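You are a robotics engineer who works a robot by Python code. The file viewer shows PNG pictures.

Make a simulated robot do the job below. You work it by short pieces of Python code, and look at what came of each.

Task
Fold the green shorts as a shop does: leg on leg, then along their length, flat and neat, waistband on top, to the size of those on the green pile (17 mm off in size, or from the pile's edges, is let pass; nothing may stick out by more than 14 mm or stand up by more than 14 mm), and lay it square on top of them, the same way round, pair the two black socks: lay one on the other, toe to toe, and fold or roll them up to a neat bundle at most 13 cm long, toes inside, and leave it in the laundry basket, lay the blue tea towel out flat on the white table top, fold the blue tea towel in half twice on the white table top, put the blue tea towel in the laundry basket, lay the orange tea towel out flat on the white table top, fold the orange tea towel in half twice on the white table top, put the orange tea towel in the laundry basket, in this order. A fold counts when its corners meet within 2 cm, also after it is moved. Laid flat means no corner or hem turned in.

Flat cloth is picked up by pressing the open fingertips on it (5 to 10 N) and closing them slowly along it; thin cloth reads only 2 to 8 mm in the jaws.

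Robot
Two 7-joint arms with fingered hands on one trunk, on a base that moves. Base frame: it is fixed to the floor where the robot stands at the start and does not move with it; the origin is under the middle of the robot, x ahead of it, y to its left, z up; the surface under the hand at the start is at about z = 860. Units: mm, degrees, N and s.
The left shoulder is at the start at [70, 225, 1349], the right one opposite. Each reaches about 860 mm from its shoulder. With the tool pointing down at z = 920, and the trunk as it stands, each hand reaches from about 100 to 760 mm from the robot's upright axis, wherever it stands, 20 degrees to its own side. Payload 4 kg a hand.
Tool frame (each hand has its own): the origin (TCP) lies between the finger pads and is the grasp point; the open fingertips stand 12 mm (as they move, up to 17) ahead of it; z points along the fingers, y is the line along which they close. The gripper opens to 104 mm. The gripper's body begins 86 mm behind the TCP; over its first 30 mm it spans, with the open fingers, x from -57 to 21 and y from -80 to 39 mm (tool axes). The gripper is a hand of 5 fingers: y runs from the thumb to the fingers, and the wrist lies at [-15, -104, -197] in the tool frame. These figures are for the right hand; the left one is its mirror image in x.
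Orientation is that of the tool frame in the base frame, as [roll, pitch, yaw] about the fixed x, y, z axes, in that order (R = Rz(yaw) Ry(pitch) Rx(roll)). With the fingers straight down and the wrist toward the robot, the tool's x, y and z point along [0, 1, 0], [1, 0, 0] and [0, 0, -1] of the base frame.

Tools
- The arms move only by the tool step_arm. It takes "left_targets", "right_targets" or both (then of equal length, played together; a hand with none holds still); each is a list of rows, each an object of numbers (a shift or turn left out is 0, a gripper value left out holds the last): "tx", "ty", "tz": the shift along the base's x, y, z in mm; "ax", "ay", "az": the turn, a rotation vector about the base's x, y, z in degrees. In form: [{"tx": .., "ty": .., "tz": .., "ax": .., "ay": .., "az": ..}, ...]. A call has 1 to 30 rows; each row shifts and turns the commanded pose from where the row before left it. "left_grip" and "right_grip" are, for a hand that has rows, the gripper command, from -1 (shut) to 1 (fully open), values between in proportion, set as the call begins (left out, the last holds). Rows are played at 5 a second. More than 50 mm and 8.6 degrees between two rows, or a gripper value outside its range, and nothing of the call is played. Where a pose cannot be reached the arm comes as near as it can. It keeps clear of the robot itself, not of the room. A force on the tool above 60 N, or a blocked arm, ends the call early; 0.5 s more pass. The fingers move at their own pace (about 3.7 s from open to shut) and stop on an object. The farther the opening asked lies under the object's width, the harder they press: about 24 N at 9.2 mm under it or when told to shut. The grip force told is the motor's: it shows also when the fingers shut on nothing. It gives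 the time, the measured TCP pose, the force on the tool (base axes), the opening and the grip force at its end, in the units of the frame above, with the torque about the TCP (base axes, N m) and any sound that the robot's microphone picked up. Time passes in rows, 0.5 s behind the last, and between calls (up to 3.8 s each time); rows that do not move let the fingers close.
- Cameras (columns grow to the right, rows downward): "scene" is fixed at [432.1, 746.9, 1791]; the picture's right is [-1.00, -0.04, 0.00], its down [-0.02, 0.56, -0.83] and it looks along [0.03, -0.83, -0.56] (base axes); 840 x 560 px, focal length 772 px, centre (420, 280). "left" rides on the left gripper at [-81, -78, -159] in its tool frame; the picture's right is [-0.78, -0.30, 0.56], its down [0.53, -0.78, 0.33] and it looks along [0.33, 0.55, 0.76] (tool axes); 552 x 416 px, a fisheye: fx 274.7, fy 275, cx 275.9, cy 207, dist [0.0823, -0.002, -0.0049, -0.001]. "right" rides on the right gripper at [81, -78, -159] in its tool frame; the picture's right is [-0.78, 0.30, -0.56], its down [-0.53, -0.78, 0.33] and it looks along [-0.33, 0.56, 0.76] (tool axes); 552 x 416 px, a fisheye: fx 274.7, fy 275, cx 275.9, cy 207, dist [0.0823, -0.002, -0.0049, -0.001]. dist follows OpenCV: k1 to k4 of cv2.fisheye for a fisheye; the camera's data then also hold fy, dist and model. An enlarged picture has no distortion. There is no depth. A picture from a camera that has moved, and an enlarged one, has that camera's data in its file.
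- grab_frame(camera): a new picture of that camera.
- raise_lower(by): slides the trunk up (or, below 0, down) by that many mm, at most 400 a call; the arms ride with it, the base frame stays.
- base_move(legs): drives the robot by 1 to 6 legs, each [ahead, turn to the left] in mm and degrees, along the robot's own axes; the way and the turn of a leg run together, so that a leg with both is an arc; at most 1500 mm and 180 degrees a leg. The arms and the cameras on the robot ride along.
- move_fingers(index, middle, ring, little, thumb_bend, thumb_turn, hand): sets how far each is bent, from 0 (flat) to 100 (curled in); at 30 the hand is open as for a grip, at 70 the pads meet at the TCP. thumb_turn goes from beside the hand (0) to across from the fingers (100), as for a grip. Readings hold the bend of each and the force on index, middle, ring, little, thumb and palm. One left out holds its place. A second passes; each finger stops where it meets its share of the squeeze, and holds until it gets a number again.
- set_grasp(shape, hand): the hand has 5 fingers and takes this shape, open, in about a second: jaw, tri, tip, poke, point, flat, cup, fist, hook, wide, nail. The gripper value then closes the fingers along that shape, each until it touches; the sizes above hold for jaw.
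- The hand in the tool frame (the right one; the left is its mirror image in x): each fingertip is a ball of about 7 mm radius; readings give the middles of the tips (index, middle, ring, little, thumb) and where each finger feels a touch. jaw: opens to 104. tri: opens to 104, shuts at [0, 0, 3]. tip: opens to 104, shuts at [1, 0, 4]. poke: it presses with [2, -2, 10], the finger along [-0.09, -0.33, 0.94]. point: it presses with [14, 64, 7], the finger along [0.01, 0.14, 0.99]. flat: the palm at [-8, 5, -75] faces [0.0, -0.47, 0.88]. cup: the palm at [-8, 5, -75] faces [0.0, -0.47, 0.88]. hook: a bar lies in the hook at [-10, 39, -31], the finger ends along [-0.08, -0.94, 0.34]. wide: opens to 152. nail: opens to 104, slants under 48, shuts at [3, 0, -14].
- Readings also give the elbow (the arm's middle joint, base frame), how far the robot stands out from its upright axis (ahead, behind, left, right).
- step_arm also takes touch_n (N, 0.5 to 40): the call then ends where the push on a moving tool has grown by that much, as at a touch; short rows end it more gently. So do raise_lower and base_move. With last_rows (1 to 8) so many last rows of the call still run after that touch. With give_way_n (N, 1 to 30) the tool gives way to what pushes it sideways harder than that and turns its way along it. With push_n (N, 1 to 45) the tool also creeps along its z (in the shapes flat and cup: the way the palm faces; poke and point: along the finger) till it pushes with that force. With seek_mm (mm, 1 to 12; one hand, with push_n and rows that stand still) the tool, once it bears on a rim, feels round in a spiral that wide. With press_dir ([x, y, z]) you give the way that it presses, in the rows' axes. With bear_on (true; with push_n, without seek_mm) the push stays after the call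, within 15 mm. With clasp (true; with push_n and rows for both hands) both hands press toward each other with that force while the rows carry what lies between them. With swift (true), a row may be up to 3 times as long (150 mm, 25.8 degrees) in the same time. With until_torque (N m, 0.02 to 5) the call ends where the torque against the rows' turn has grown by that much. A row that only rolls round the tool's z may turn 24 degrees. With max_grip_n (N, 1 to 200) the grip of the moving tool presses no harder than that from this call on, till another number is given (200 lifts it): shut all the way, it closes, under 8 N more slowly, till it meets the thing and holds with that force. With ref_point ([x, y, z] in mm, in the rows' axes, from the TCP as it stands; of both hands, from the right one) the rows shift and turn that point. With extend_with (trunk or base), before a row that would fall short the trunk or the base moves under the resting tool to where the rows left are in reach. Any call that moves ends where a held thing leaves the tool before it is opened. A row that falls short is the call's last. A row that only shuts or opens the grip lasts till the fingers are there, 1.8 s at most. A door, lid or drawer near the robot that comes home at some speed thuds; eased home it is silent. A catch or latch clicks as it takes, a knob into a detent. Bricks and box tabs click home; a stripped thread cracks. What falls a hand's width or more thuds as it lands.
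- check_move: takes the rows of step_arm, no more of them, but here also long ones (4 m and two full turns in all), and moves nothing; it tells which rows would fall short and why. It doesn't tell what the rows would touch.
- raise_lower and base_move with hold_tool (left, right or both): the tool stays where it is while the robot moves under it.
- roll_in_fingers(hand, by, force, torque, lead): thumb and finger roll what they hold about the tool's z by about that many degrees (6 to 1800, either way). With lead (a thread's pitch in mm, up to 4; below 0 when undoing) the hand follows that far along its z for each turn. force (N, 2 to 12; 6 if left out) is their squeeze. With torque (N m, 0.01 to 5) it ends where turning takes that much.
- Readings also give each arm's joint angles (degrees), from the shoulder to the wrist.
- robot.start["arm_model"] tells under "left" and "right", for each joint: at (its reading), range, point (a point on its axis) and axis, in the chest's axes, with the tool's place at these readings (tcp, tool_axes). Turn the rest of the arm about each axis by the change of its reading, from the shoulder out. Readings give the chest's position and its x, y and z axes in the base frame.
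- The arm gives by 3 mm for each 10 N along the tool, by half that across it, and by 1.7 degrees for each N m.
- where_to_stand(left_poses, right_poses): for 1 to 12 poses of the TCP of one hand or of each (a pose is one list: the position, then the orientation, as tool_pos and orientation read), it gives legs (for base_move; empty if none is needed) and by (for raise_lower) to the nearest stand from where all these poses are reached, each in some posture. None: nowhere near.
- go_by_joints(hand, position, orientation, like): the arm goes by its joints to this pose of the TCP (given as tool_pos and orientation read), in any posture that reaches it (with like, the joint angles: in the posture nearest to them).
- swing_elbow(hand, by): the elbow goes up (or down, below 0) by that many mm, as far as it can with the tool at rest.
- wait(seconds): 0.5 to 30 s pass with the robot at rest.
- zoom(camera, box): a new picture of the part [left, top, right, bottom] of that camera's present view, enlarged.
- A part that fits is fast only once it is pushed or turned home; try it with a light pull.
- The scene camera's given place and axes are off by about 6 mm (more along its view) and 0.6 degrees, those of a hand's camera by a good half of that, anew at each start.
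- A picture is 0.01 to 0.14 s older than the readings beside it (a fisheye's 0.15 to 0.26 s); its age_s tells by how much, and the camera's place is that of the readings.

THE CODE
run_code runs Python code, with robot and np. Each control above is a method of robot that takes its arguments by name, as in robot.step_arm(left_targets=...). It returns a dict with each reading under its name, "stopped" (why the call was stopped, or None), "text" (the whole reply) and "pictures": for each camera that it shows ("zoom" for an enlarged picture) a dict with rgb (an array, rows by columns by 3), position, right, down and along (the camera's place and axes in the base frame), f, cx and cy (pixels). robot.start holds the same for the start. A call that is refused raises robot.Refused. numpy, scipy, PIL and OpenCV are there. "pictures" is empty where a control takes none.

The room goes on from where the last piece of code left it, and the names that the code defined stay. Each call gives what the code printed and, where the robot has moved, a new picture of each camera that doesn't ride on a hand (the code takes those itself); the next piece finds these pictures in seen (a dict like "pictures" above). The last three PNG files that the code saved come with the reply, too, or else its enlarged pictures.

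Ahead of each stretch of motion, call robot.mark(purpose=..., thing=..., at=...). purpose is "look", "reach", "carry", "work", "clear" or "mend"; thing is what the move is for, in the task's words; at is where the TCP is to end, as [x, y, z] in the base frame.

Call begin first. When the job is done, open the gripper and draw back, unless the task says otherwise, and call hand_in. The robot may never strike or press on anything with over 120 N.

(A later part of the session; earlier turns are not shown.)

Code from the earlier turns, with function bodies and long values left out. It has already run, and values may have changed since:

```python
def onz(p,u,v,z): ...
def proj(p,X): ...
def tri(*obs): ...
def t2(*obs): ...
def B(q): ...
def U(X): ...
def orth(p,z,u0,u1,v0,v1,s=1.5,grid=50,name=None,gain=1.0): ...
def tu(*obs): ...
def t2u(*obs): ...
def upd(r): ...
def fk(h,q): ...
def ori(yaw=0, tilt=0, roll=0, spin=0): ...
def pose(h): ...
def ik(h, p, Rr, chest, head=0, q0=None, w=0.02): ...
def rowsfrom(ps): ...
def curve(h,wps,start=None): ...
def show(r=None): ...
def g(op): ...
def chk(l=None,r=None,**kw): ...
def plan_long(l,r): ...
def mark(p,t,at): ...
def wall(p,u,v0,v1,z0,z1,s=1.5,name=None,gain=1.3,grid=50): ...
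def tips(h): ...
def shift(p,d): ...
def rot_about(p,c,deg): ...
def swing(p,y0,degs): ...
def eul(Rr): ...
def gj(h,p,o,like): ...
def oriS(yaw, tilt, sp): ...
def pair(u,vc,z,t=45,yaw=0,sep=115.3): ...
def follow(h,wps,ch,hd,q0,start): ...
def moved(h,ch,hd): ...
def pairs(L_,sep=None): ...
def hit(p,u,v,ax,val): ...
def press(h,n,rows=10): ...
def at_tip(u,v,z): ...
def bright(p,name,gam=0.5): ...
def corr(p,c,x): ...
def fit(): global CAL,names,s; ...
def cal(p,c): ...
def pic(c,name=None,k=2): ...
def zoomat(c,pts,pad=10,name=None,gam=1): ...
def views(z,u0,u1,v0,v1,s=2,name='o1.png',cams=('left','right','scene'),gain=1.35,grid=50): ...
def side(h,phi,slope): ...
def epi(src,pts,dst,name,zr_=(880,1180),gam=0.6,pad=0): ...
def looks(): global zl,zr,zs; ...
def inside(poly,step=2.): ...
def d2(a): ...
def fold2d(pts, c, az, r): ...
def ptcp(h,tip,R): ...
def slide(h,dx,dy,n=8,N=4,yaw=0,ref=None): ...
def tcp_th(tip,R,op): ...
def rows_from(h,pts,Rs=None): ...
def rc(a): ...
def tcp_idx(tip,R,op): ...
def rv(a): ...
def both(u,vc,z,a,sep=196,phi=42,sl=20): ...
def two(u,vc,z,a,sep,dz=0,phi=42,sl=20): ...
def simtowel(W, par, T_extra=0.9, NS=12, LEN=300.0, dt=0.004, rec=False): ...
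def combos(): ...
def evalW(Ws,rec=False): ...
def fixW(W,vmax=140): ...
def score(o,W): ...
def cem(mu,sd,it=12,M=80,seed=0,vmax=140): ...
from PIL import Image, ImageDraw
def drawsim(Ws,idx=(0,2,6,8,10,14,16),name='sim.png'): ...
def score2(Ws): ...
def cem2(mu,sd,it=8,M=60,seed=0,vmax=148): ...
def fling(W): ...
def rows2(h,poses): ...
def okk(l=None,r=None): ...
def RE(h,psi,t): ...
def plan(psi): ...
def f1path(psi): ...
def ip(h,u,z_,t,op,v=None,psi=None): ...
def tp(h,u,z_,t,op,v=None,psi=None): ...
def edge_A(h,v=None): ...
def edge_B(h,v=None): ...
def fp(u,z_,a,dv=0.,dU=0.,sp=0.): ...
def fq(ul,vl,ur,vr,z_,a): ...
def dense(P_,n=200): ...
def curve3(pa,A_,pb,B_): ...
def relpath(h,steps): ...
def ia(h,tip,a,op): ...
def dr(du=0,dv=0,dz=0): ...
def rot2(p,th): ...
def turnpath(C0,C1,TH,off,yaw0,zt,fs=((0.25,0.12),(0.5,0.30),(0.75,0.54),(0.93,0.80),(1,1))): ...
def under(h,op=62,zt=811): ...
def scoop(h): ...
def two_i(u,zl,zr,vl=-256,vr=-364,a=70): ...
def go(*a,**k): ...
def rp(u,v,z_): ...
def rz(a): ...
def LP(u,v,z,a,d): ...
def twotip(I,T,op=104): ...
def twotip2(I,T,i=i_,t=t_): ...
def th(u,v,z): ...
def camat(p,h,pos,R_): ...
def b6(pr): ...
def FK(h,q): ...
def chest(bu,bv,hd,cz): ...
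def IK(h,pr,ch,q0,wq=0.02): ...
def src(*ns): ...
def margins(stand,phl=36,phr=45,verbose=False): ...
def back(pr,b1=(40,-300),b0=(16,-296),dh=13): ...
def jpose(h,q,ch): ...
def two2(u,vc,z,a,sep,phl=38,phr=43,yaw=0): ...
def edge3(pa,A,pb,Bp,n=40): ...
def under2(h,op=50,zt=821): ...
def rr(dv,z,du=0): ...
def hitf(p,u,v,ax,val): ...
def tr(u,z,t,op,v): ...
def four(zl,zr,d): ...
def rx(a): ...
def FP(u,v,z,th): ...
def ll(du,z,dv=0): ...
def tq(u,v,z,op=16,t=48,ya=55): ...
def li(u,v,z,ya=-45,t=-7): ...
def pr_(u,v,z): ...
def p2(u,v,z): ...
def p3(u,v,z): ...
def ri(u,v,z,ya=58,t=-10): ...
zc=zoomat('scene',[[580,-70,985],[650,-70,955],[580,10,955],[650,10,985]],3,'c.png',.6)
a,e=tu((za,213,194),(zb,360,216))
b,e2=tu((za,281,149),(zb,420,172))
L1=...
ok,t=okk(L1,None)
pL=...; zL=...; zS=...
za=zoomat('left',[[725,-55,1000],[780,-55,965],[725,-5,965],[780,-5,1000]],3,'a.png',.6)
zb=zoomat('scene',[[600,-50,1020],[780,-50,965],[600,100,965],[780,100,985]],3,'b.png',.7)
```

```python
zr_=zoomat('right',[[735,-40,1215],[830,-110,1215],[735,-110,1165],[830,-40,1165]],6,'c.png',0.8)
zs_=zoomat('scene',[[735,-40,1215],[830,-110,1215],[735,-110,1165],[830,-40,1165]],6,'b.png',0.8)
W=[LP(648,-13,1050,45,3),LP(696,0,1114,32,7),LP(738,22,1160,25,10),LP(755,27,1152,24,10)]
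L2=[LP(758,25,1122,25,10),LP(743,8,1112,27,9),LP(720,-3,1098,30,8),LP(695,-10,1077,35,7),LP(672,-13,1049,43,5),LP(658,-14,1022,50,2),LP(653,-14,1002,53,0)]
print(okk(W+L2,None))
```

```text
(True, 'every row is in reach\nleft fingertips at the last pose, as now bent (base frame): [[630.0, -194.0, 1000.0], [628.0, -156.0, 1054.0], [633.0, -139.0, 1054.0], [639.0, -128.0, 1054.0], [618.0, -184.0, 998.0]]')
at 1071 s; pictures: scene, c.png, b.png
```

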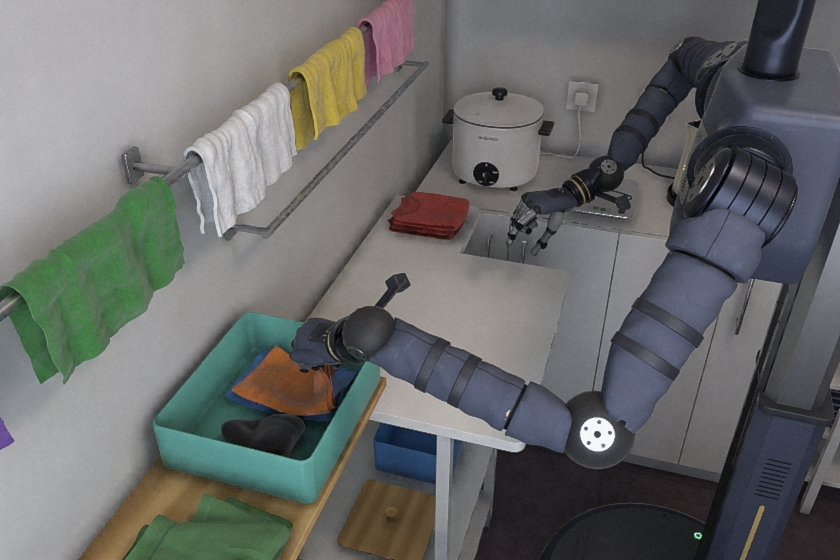

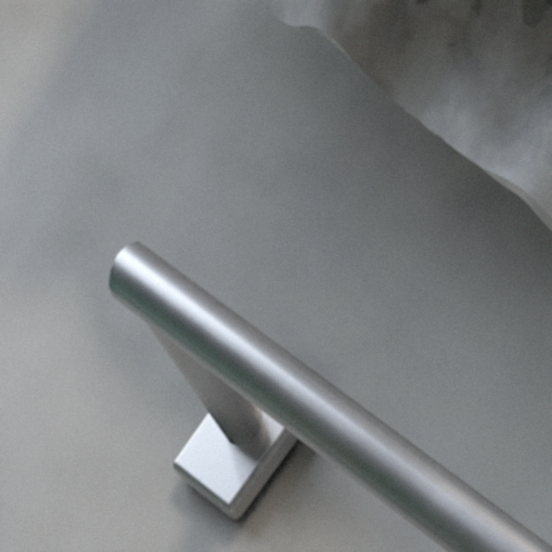

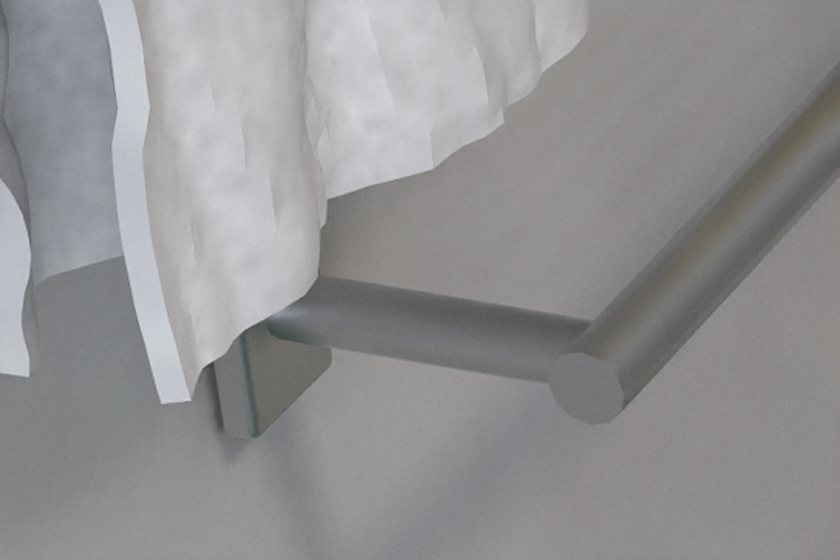

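```python
print('plate corner',tu((zr_,175,463),(zs_,256,436)),'other',tu((zr_,228,506),(zs_,331,362)))
print('rail end',tu((zr_,124,266),(zs_,586,388)))
# hand envelope, shut pinch, left hand
pts=np.array([[x,y,z] for x in (-24,0,30,57) for y,z in ((18,10),(42,-20),(52,-55),(45,-90),(39,-116))],float)
for nm,(p,R_) in zip(range(11),W+L2):
    Q=p+pts@R_.T; print(nm,Q[:,0].max().round(),Q[:,2].max().round(),Q[:,1].min().round())
```

```text
plate corner (array([ 807.6,  -62.7, 1169.7]), [0.4, 0.4]) other (array([ 807.1,  -87.9, 1169.8]), [0.1, 0.1])
rail end (array([ 743.9,  -64.2, 1189.2]), [0.2, 0.2])
0 703.0 1174.0 -43.0
1 748.0 1235.0 -30.0
2 789.0 1277.0 -8.0
3 806.0 1268.0 -3.0
4 809.0 1239.0 -5.0
5 795.0 1230.0 -22.0
6 772.0 1218.0 -33.0
7 749.0 1199.0 -40.0
8 728.0 1173.0 -43.0
9 716.0 1145.0 -43.0
10 712.0 1124.0 -43.0
at 1071 s; pictures: none, as the robot has not moved
```

```python
W=[LP(645,-14,1052,45,3),LP(690,-2,1112,30,7),LP(728,20,1157,17,10),LP(748,27,1155,15,10)]
L2=[LP(752,25,1124,16,10),LP(740,8,1113,20,9),LP(719,-3,1098,26,8),LP(695,-10,1077,33,7),LP(672,-13,1049,42,5),LP(658,-14,1022,49,2),LP(653,-14,1002,52,0)]
ok,t=okk(W+L2,None); print(ok,t[:300] if not ok else '')
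if ok:
    mark('mend','orange tea towel',L2[-1][0])
    r=go(W,None,v=16,w=5)
    p0,R_=pose('left')
    pL=pic('left','l.png')
    zS=zoomat('scene',[[560,-70,1200],[800,-70,1200],[560,215,1035],[800,215,1035],[560,215,950]],10,'b.png')
    zR=zoomat('right',[[660,120,1250],[820,-70,1250],[660,120,980],[820,-70,980]],10,'c.png',0.7)
```

```text
True 
left pos [ 748.5   27.2 1155.4] y [ 0.59 -0.3   0.75] z [ 0.58 -0.48 -0.66] F [1.5 1.3 1.3] open 0.0 grip 17.6 ff [0.1, 0.0, 0.0, 0.0, 0.0, 0.0] q [39, 29, 4, 64, 92, -53, -60] elb [ 290.   82. 1138.]
right pos [ 409.9 -480.1  990.2] y [0.63 0.57 0.53] z [ 0.39  0.36 -0.85] F [0.5 1.8 2.4] open 53.8 grip 0.1 ff [0.0, 0.0, 0.1, 0.0, 0.0, 0.0] q [47, 76, -100, 126, -68, -22, 124] elb [ 148. -842. 1278.]
t 1074.9 base [  17. -299.] -1.1 chest z 1349.3
at 1076 s; pictures: scene, l.png, b.png, c.png
```

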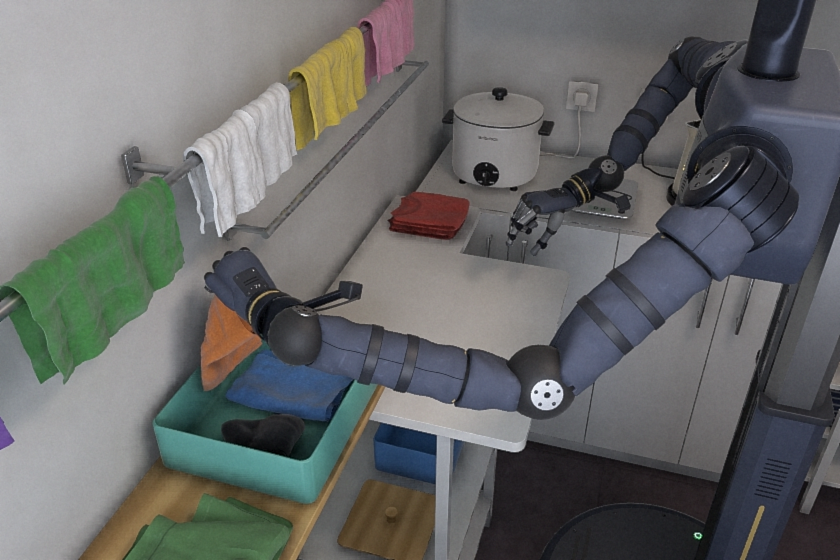

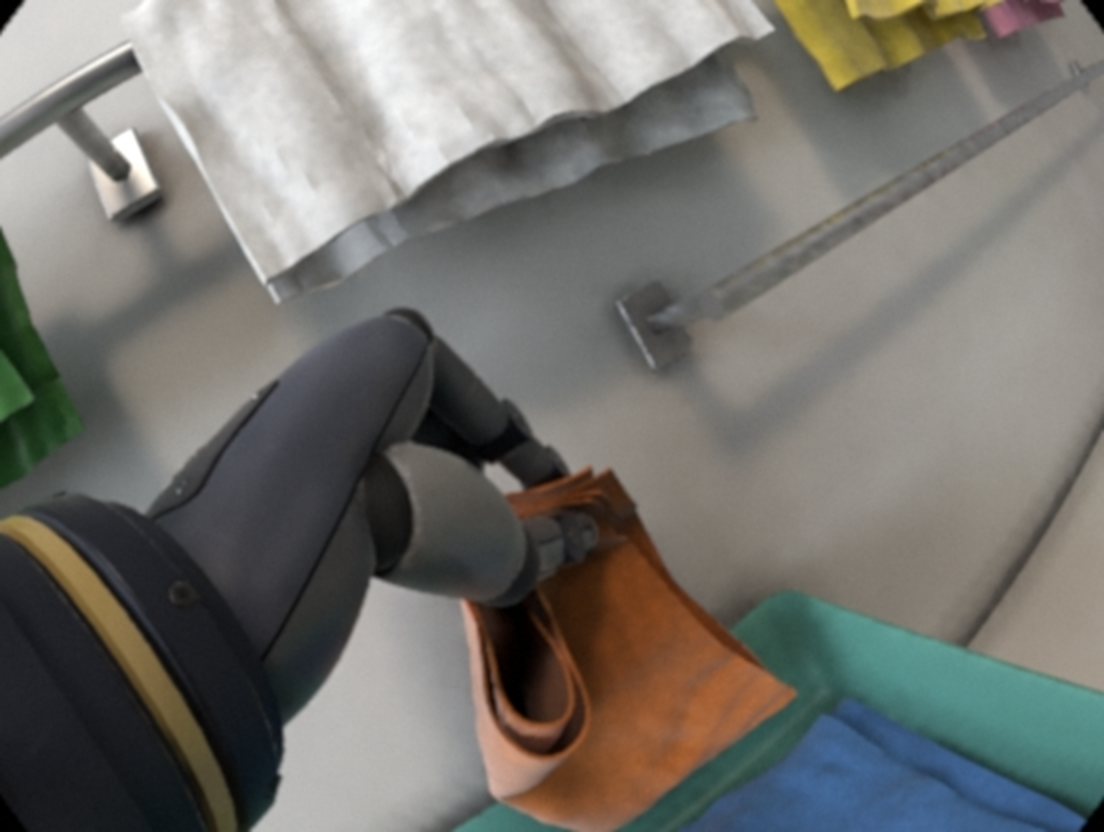

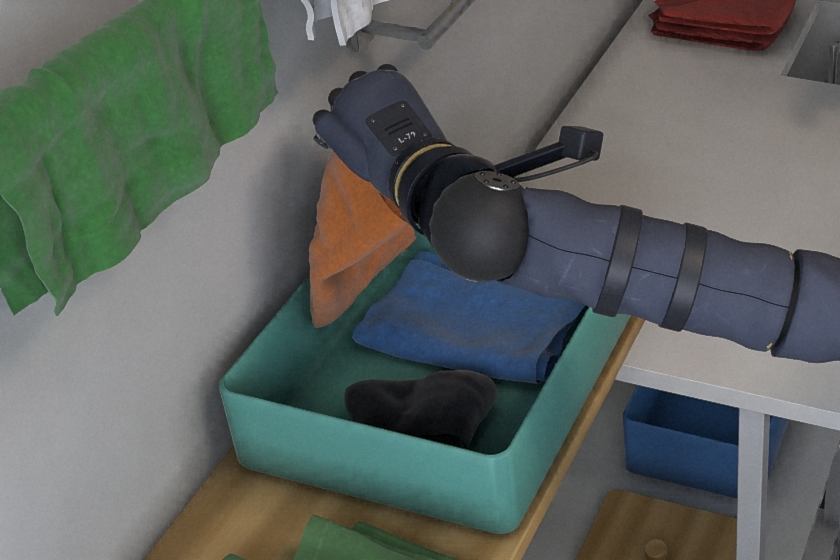

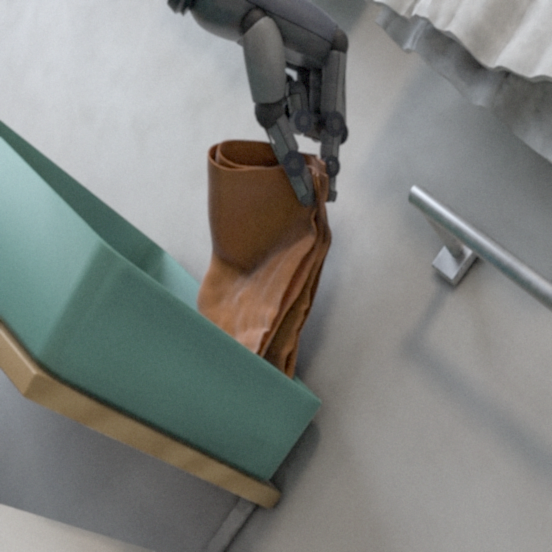

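```python
print('FL',[hitf(zS,317,327,2,z).tolist() for z in (988,995,1002)],'FR',[hitf(pL,796/2,692/2,2,z).tolist() for z in (1003,1010,1017)])
print('FL2',tu((zS,317,327),(pL,590/2,831/2)))
print('blue flap fe',hitf(pL,822/2,714/2,2,971.6),'base',hitf(pL,845/2,701/2,2,966.3))
print('far floor corner',hitf(pL,828/2,695/2,2,957),'rim corner',hitf(pL,790/2,592/2,2,1035))
```

```text
FL [[791.4, 85.6, 988.0], [786.4, 92.1, 995.0], [781.3, 98.7, 1002.0]] FR [[762.7, -27.3, 1003.0], [756.0, -24.3, 1010.0], [749.3, -21.3, 1017.0]]
FL2 (array([785.3,  93.5, 996.3]), [0.1, 0.1])
blue flap fe [767.5 -37.5 971.6] base [766.8 -53.1 966.3]
far floor corner [787.  -55.7 957. ] rim corner [ 786.1  -60.5 1035. ]
at 1076 s; pictures: none, as the robot has not moved
```

```python
L2=[LP(756,23,1150,15,-2),LP(759,20,1124,16,-2),LP(746,6,1112,20,-2),LP(724,-4,1097,26,-2),LP(699,-10,1076,33,-1),LP(676,-12,1048,42,0),LP(661,-13,1021,49,0),LP(655,-13,1003,52,0)]
ok,t=okk(L2,None); print(ok,t[:300] if not ok else '')
if ok:
    r=go(L2,None,v=11,w=4)
    p0,R_=pose('left'); print(tips('left')[[0,4]])
    pL=pic('left','l.png')
    zS=zoomat('scene',[[590,-60,1020],[790,-60,965],[590,110,965],[790,110,985]],3,'b.png',.7)
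    zL=zoomat('left',[[600,-60,1020],[790,-60,965],[600,20,1020],[790,-10,985]],4,'c.png',0.6)
```

```text
True 
left pos [ 655.3  -13.  1003.1] y [ 0.96 -0.2   0.21] z [ 0.12 -0.37 -0.92] F [1.8 1.  2.8] open 0.0 grip 17.8 ff [0.0, 0.0, 0.1, 0.0, 0.0, 0.0] q [25, 32, -7, 81, 61, -58, -10] elb [ 230.   96. 1103.]
right pos [ 409.8 -480.1  990.3] y [0.63 0.57 0.53] z [ 0.39  0.36 -0.85] F [0.4 1.8 2.5] open 53.8 grip 0.1 ff [0.1, 0.1, 0.0, 0.0, 0.0, 0.0] q [47, 76, -100, 126, -68, -22, 124] elb [ 148. -842. 1278.]
t 1081.0 base [  17. -299.] -1.1 chest z 1349.3
[[ 661.2  -17.6 1000.6]
 [ 647.5  -11.8  998.3]]
at 1081 s; pictures: scene, l.png, b.png, c.png
```

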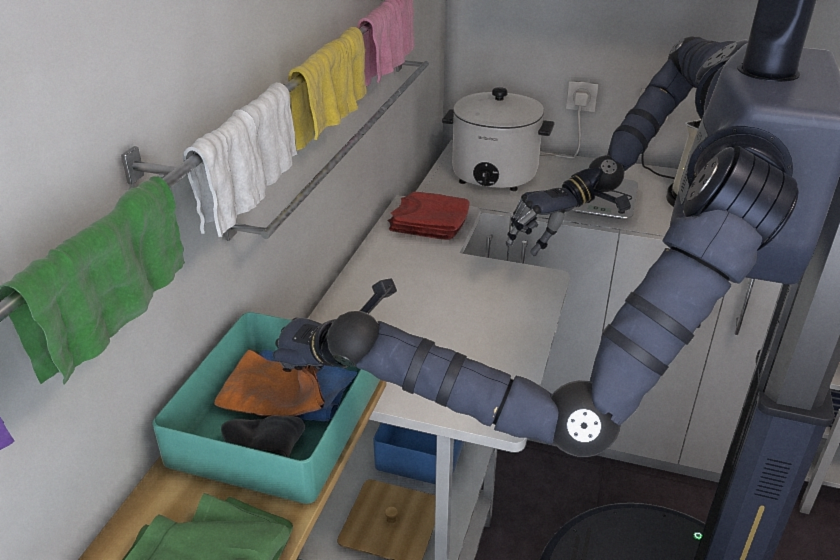

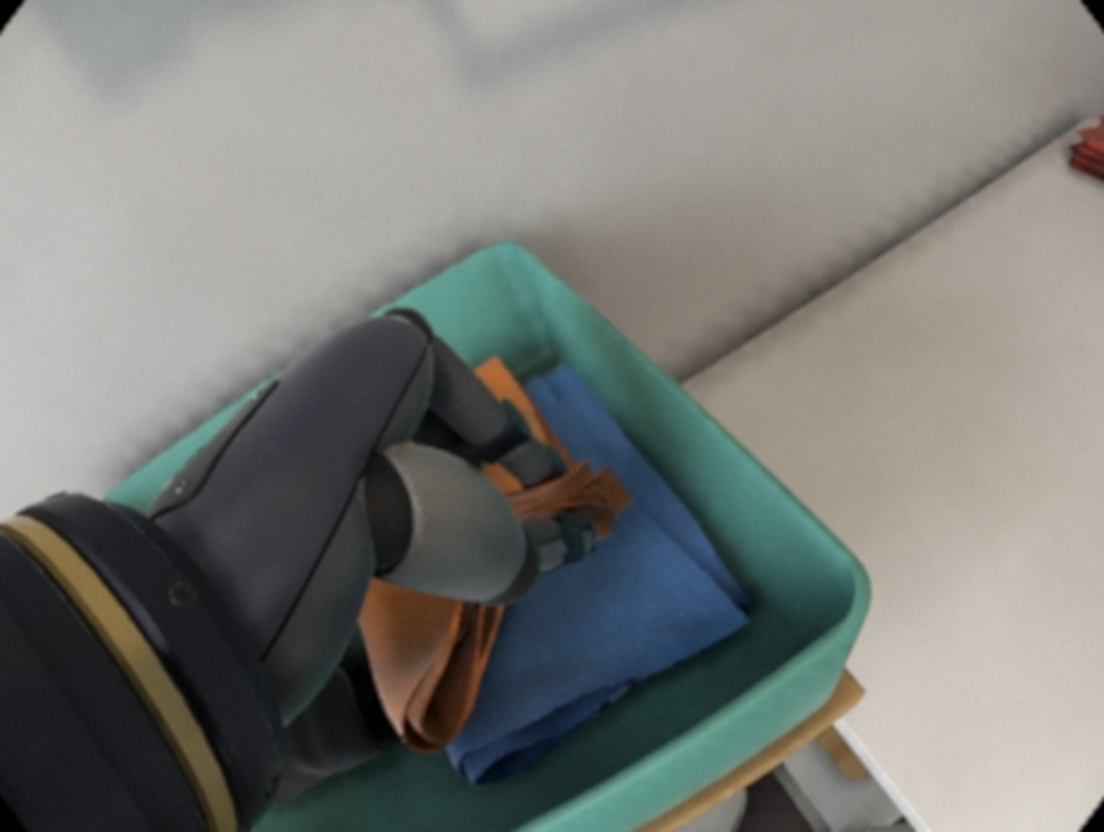

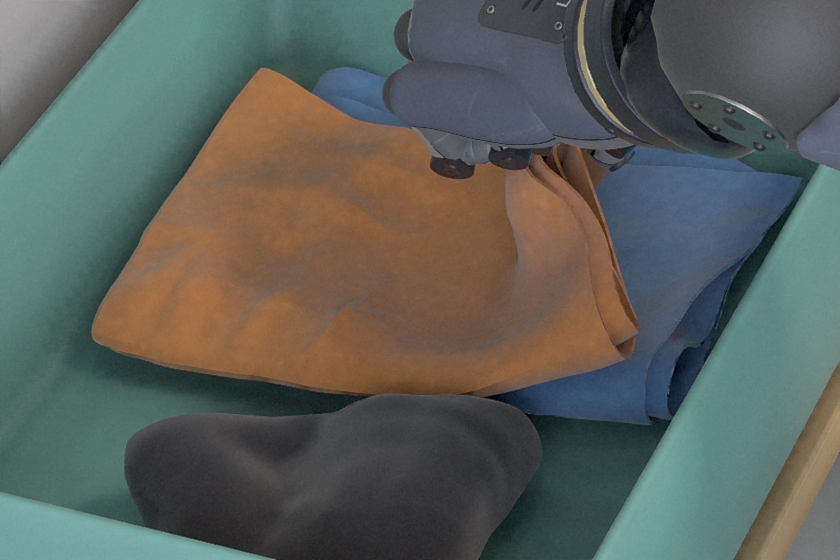

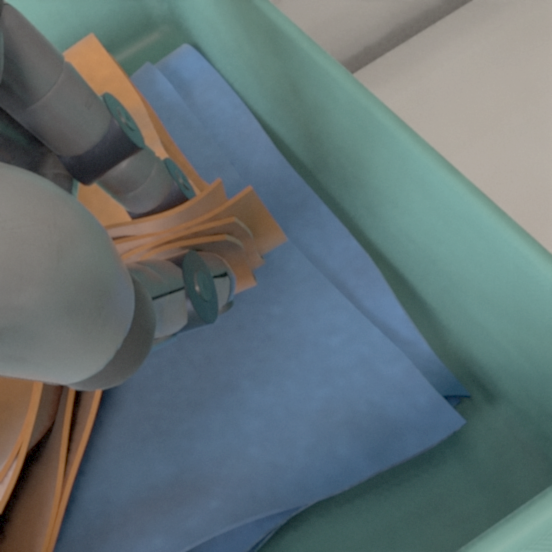

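```python
print('FR',tu((zS,264,68),(zL,92,34)),'FL',[hitf(zS,93,335,2,z).tolist() for z in (970,980)])
lo=[LP(646,-14,991,54,0)]
up=[LP(634,-15,1000,56,0),LP(628,-13,1020,56,0),LP(632,-4,1044,53,0),LP(652,10,1060,47,0)]
ok,t=okk(lo+up,None); print(ok,t[:300] if not ok else '')
if ok:
    r=go(lo,None,v=7,quiet=True)
    mark('clear','orange tea towel',up[-1][0])
    r=go([LP(643,-14,991,54,0)],None,lg=g(22),n=4,quiet=True)
    zL=zoomat('left',[[600,-50,1015],[680,-50,965],[600,20,1015],[680,20,965]],4,'d.png',0.6)
    r=go(up,None,v=12,w=4)
    pL=pic('left')
    zS=zoomat('scene',[[580,-60,1020],[790,-60,965],[580,110,965],[790,110,985]],3,'b.png',.7)
    zL=zoomat('left',[[585,-60,1000],[660,-60,960],[585,20,1000],[660,20,960]],4,'c.png',0.6)
```

```text
FR (array([778.4, -27.1, 985.2]), [0.4, 0.4]) FL [[776.7, 90.7, 970.0], [769.9, 99.7, 980.0]]
True 
left pos [ 652.2    9.8 1059.9] y [ 0.93 -0.2   0.29] z [ 0.2  -0.38 -0.9 ] F [-0.4 -0.   0.2] open 21.0 grip 0.1 ff [0.0, 0.1, 0.0, 0.0, 0.0, 0.0] q [24, 36, -3, 87, 64, -59, -10] elb [ 221.  115. 1114.]
right pos [ 409.9 -480.   990.2] y [0.63 0.57 0.53] z [ 0.39  0.36 -0.85] F [0.4 1.8 2.5] open 53.8 grip 0.1 ff [0.0, 0.0, 0.0, 0.0, 0.1, 0.0] q [47, 76, -100, 126, -68, -22, 124] elb [ 148. -842. 1278.]
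t 1085.8 base [  17. -299.] -1.1 chest z 1349.2
at 1086 s; pictures: scene, d.png, b.png, c.png
```

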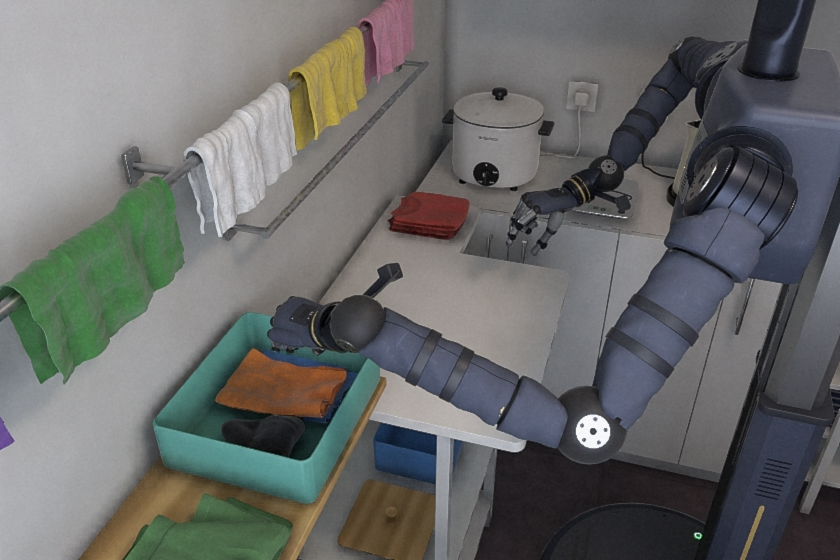

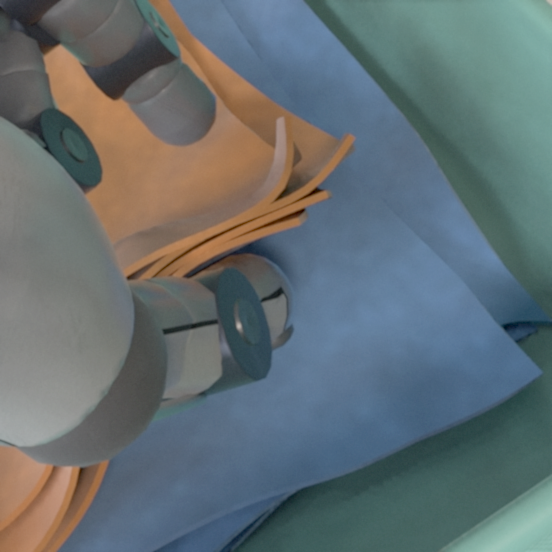

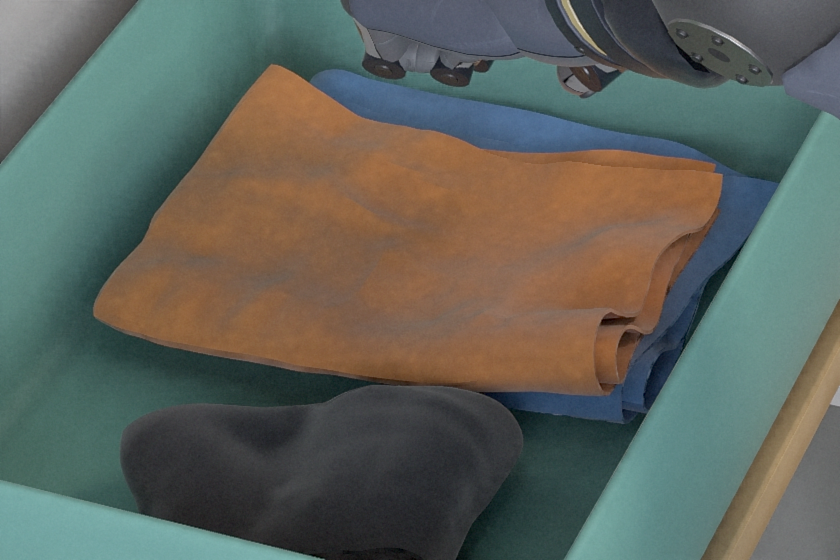

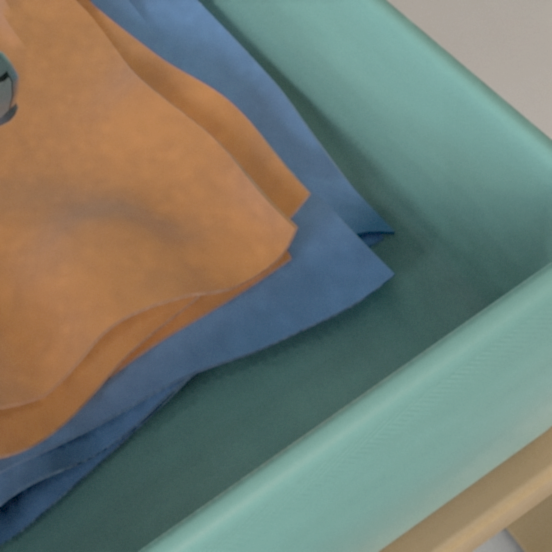

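```python
z1=zoomat('left',[[592,-60,990],[630,-60,958],[592,-15,990],[630,-15,958]],2,'a.png',0.55)
z5=zoomat('scene',[[590,-60,990],[640,-60,960],[590,-5,960],[640,-5,990]],2,'b.png',.6)
z6=zoomat('scene',[[740,-60,995],[790,-60,960],[740,0,960],[790,0,995]],2,'d.png',.6)
```

```text
at 1086 s; pictures: a.png, b.png, d.png
```

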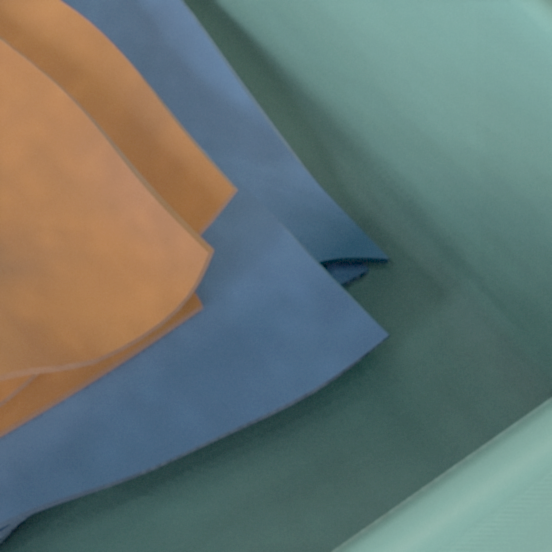

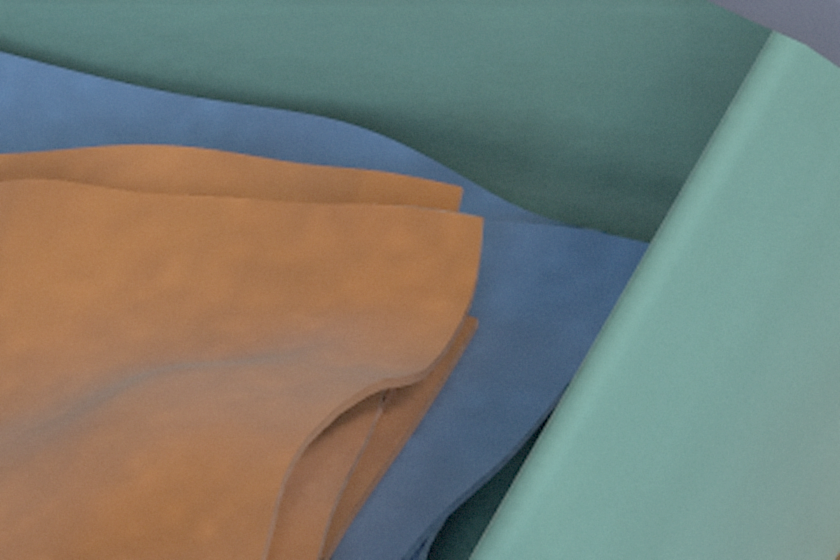

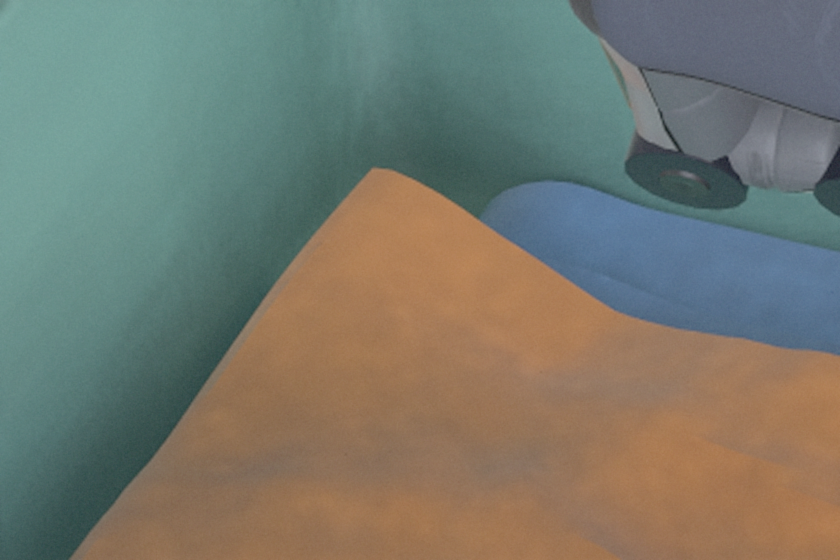

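```python
o=four(z1,z5,dict(top=((213,251),(483,218)),second=((237,190),(462,187)),bottom=((203,308),(478,320))))
print('blue top',hitf(z1,388,336,2,966.7),'blue b',[hitf(z1,389,261,2,z).tolist() for z in (957,961,965)],'blue c',[hitf(z1,368,270,2,z).tolist() for z in (955,958)])
print('orange flap fe',hitf(z6,376,168,2,986))
print(U(np.array(z1['position'])))
```

```text
top [609.3 -33.6 977.5] [0.9, 0.9]
second [615.4 -42.  973.7] [0.7, 0.7]
bottom [609.3 -30.3 964.8] [0.8, 0.8]
{'to-se': 11.1, 'to-bo': 13.1, 'se-bo': 15.9}
blue top [595.1 -45.8 966.7] blue b [[605.0, -55.0, 957.0], [603.7, -53.9, 961.0], [602.4, -52.8, 965.0]] blue c [[606.2, -52.5, 955.0], [605.2, -51.8, 958.0]]
orange flap fe [773.5 -30.5 986. ]
[ 522.89312167   12.42751103 1206.70784691]
at 1086 s; pictures: none, as the robot has not moved
```

```python
W=[LP(650,50,1090,46,4),LP(645,105,1105,45,12)]
ok,t=okk(W,None); print(ok,t[:300] if not ok else '')
if ok:
    mark('clear','orange tea towel',(430,110,1130))
    r=go(W,None,lg=g(60),v=22,w=5)
    z2=zoomat('left',[[590,-60,990],[630,-60,953],[590,-20,990],[630,-20,953]],2,'c.png',0.5)
    z3=zoomat('left',[[745,-60,995],[790,-60,958],[745,-10,958],[790,-10,995]],2,'d.png',0.55)
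    pL=pic('left','l.png')
```

```text
True 
left pos [ 644.1  105.4 1105.3] y [ 0.87 -0.38  0.32] z [ 0.15 -0.42 -0.9 ] F [ 1.1 -1.5 -0.1] open 59.7 grip 0.1 ff [0.0, 0.0, 0.0, 0.0, 0.0, 0.0] q [34, 44, 1, 68, 84, -74, -35] elb [ 245.  149. 1163.]
right pos [ 409.9 -479.9  990.2] y [0.63 0.57 0.53] z [ 0.39  0.36 -0.85] F [0.4 1.8 2.5] open 53.8 grip 0.1 ff [0.1, 0.0, 0.1, 0.0, 0.1, 0.1] q [47, 76, -100, 126, -68, -22, 124] elb [ 148. -842. 1278.]
t 1087.6 base [  17. -299.] -1.1 chest z 1349.3
at 1088 s; pictures: scene, c.png, d.png, l.png
```

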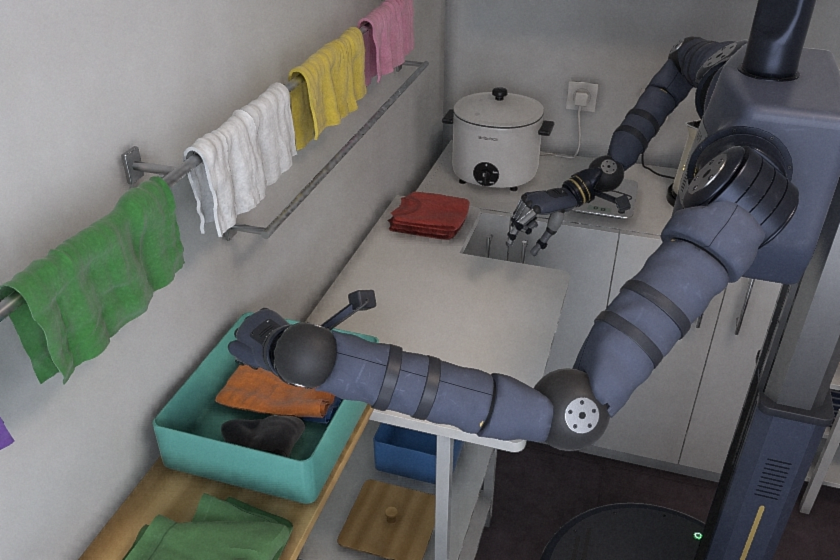

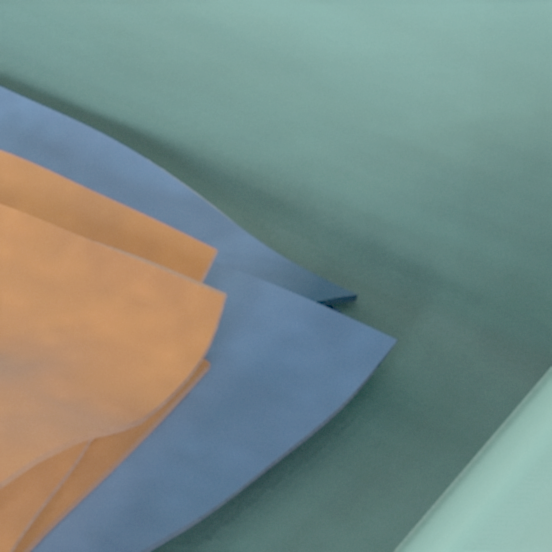

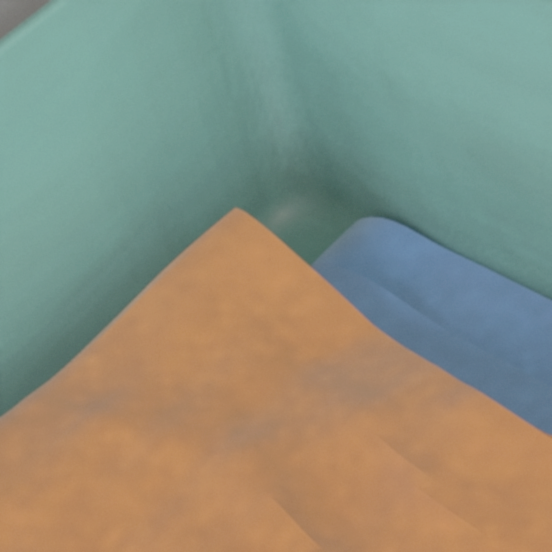

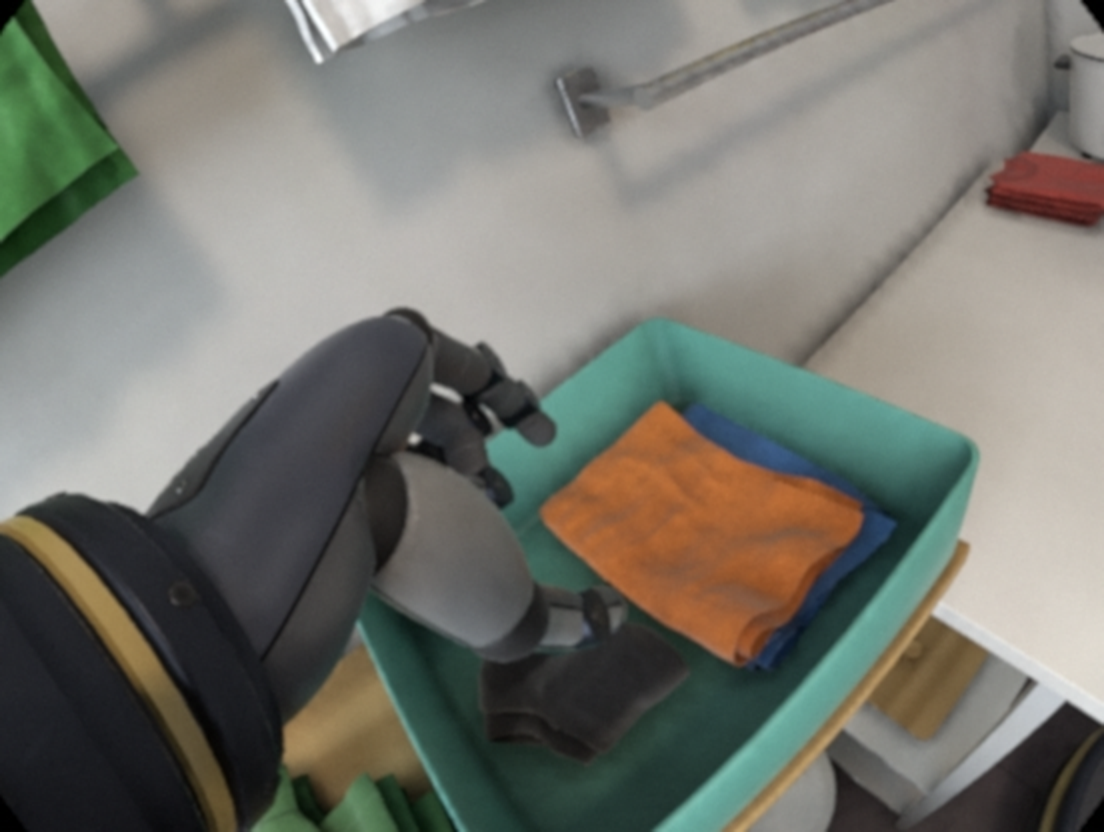

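```python
o=four(z1,z2,dict(top=((213,251),(226,295)),second=((237,190),(217,250)),bottom=((203,308),(210,364))))
b=four(z1,z2,dict(top=((388,336),(396,341)),second=((389,261),(357,296))))
c=[hitf(z1,368,270,2,z) for z in (954.5,956,958)]; print(c,[round(float(np.linalg.norm(x-b['top'])),1) for x in c])
print('orange fe',tu((z3,236,208),(z6,376,168)),'blue base fe',tu((z3,362,219),(z6,510,190)))
```

```text
top [611.2 -34.3 973. ] [0.8, 0.8]
second [617.5 -43.1 968.6] [0.8, 0.8]
bottom [611.1 -31.  960.1] [0.7, 0.7]
{'to-se': 11.7, 'to-bo': 13.3, 'se-bo': 16.1}
top [595.6 -46.7 962.4] [0.8, 0.8]
second [604.9 -55.6 954.6] [0.8, 0.8]
{'to-se': 15.1}
[array([606.4, -52.7, 954.5]), array([605.9, -52.3, 956. ]), array([605.2, -51.8, 958. ])] [14.7, 13.4, 11.7]
orange fe (array([771.7, -28.1, 987.9]), [0.4, 0.4]) blue base fe (array([768.8, -53.1, 965.7]), [0.5, 0.5])
at 1088 s; pictures: none, as the robot has not moved
```

```python
W=[(np.array([540,95,1135.]),ori(-30,22)),(np.array([420,40,1120.]),ori(-22,25))]
ok,t=okk(W,None); print(ok,t[:300] if not ok else '')
if ok:
    mark('clear','orange tea towel',W[-1][0])
    r=go(W,None,lg=1,v=32,w=6)
pS=pic('scene','s.png',k=1.5)
zoomat('scene',[[560,-70,1035],[800,-70,1035],[560,215,1035],[800,215,1035],[560,215,950]],6,'b.png',.85)
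z=robot.zoom(camera='scene',box=[60,430,330,560])['pictures']['zoom']; Image.fromarray(z['rgb']).save('c.png')
```

```text
True 
left pos [ 419.8   39.5 1119.4] y [ 0.84 -0.35  0.42] z [ 0.39 -0.15 -0.91] F [2.7 0.8 1.2] open 98.9 grip 0.0 ff [0.0, 0.0, 0.0, 0.0, 0.0, 0.0] q [-24, 32, 40, 136, 70, -65, -20] elb [  -5.  110. 1092.]
right pos [ 409.8 -480.1  990.3] y [0.63 0.57 0.53] z [ 0.39  0.36 -0.85] F [0.4 1.9 3. ] open 53.8 grip 0.2 ff [0.0, 0.0, 0.0, 0.1, 0.1, 0.0] q [47, 76, -100, 126, -68, -22, 124] elb [ 148. -842. 1278.]
t 1089.8 base [  17. -299.] -1.1 chest z 1348.5
at 1090 s; pictures: scene, s.png, b.png, c.png
```

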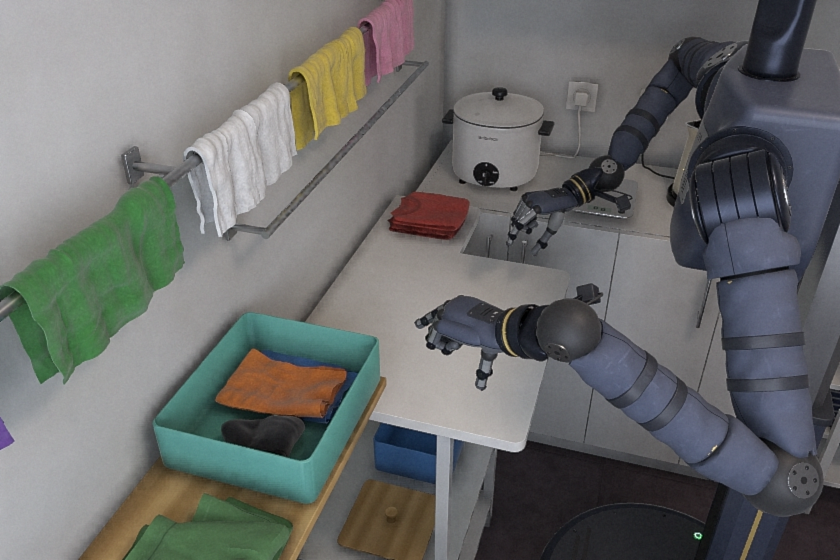

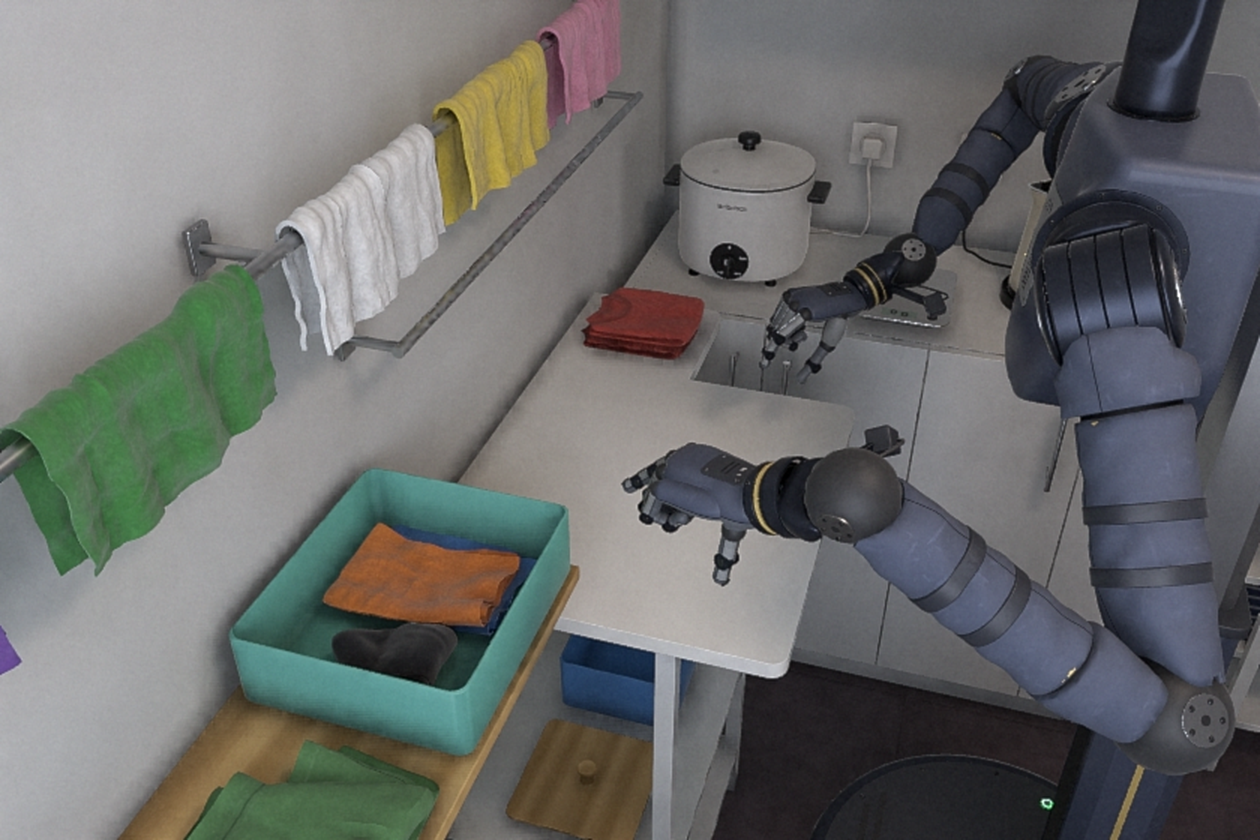

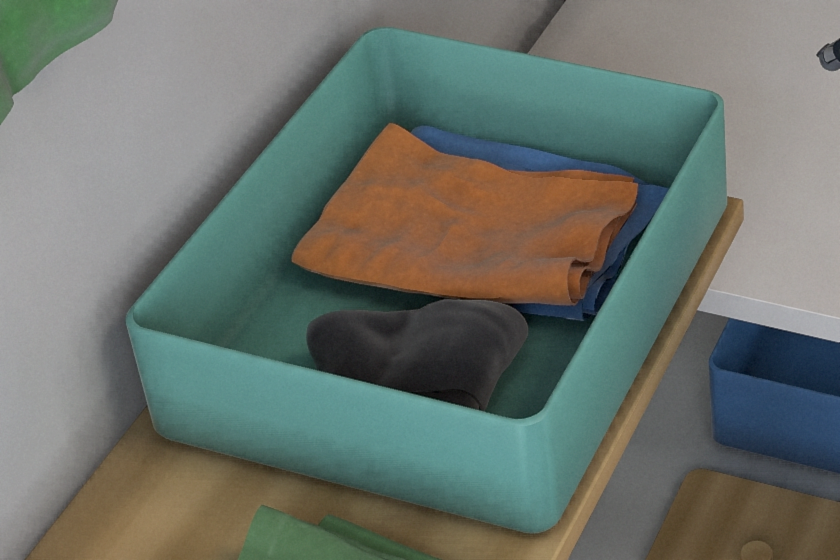

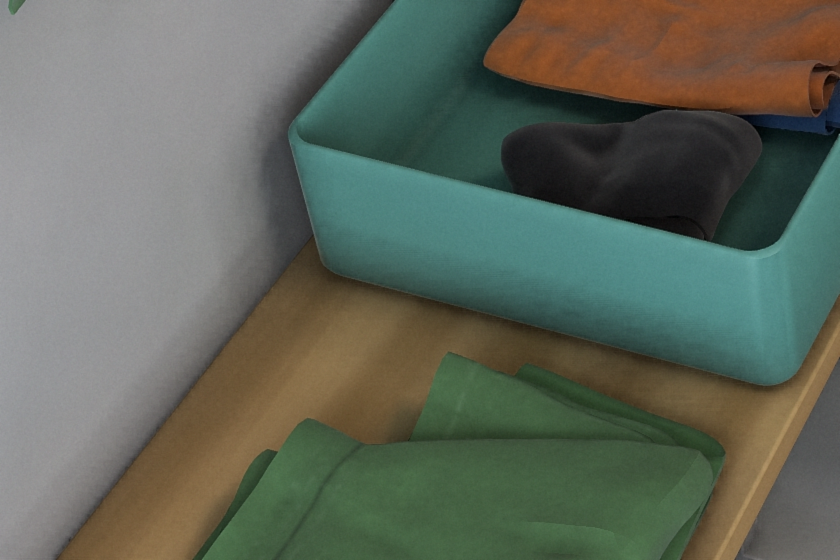

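```python
a=robot.start['pictures']['scene']['rgb']; b=pS['rgb']
Image.fromarray(np.vstack([a,b])).save('s.png')
```

```text
at 1090 s; pictures: s.png
```

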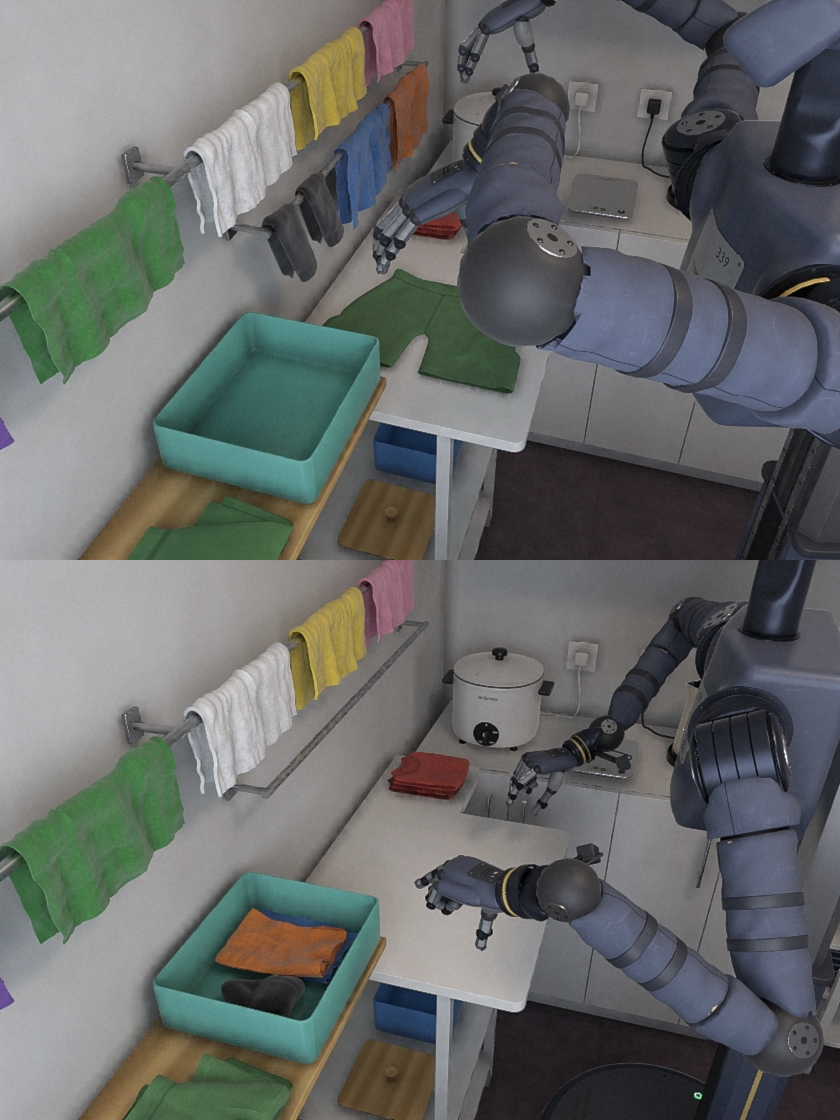

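Request:
hand_in()

```text
Handed in.
```

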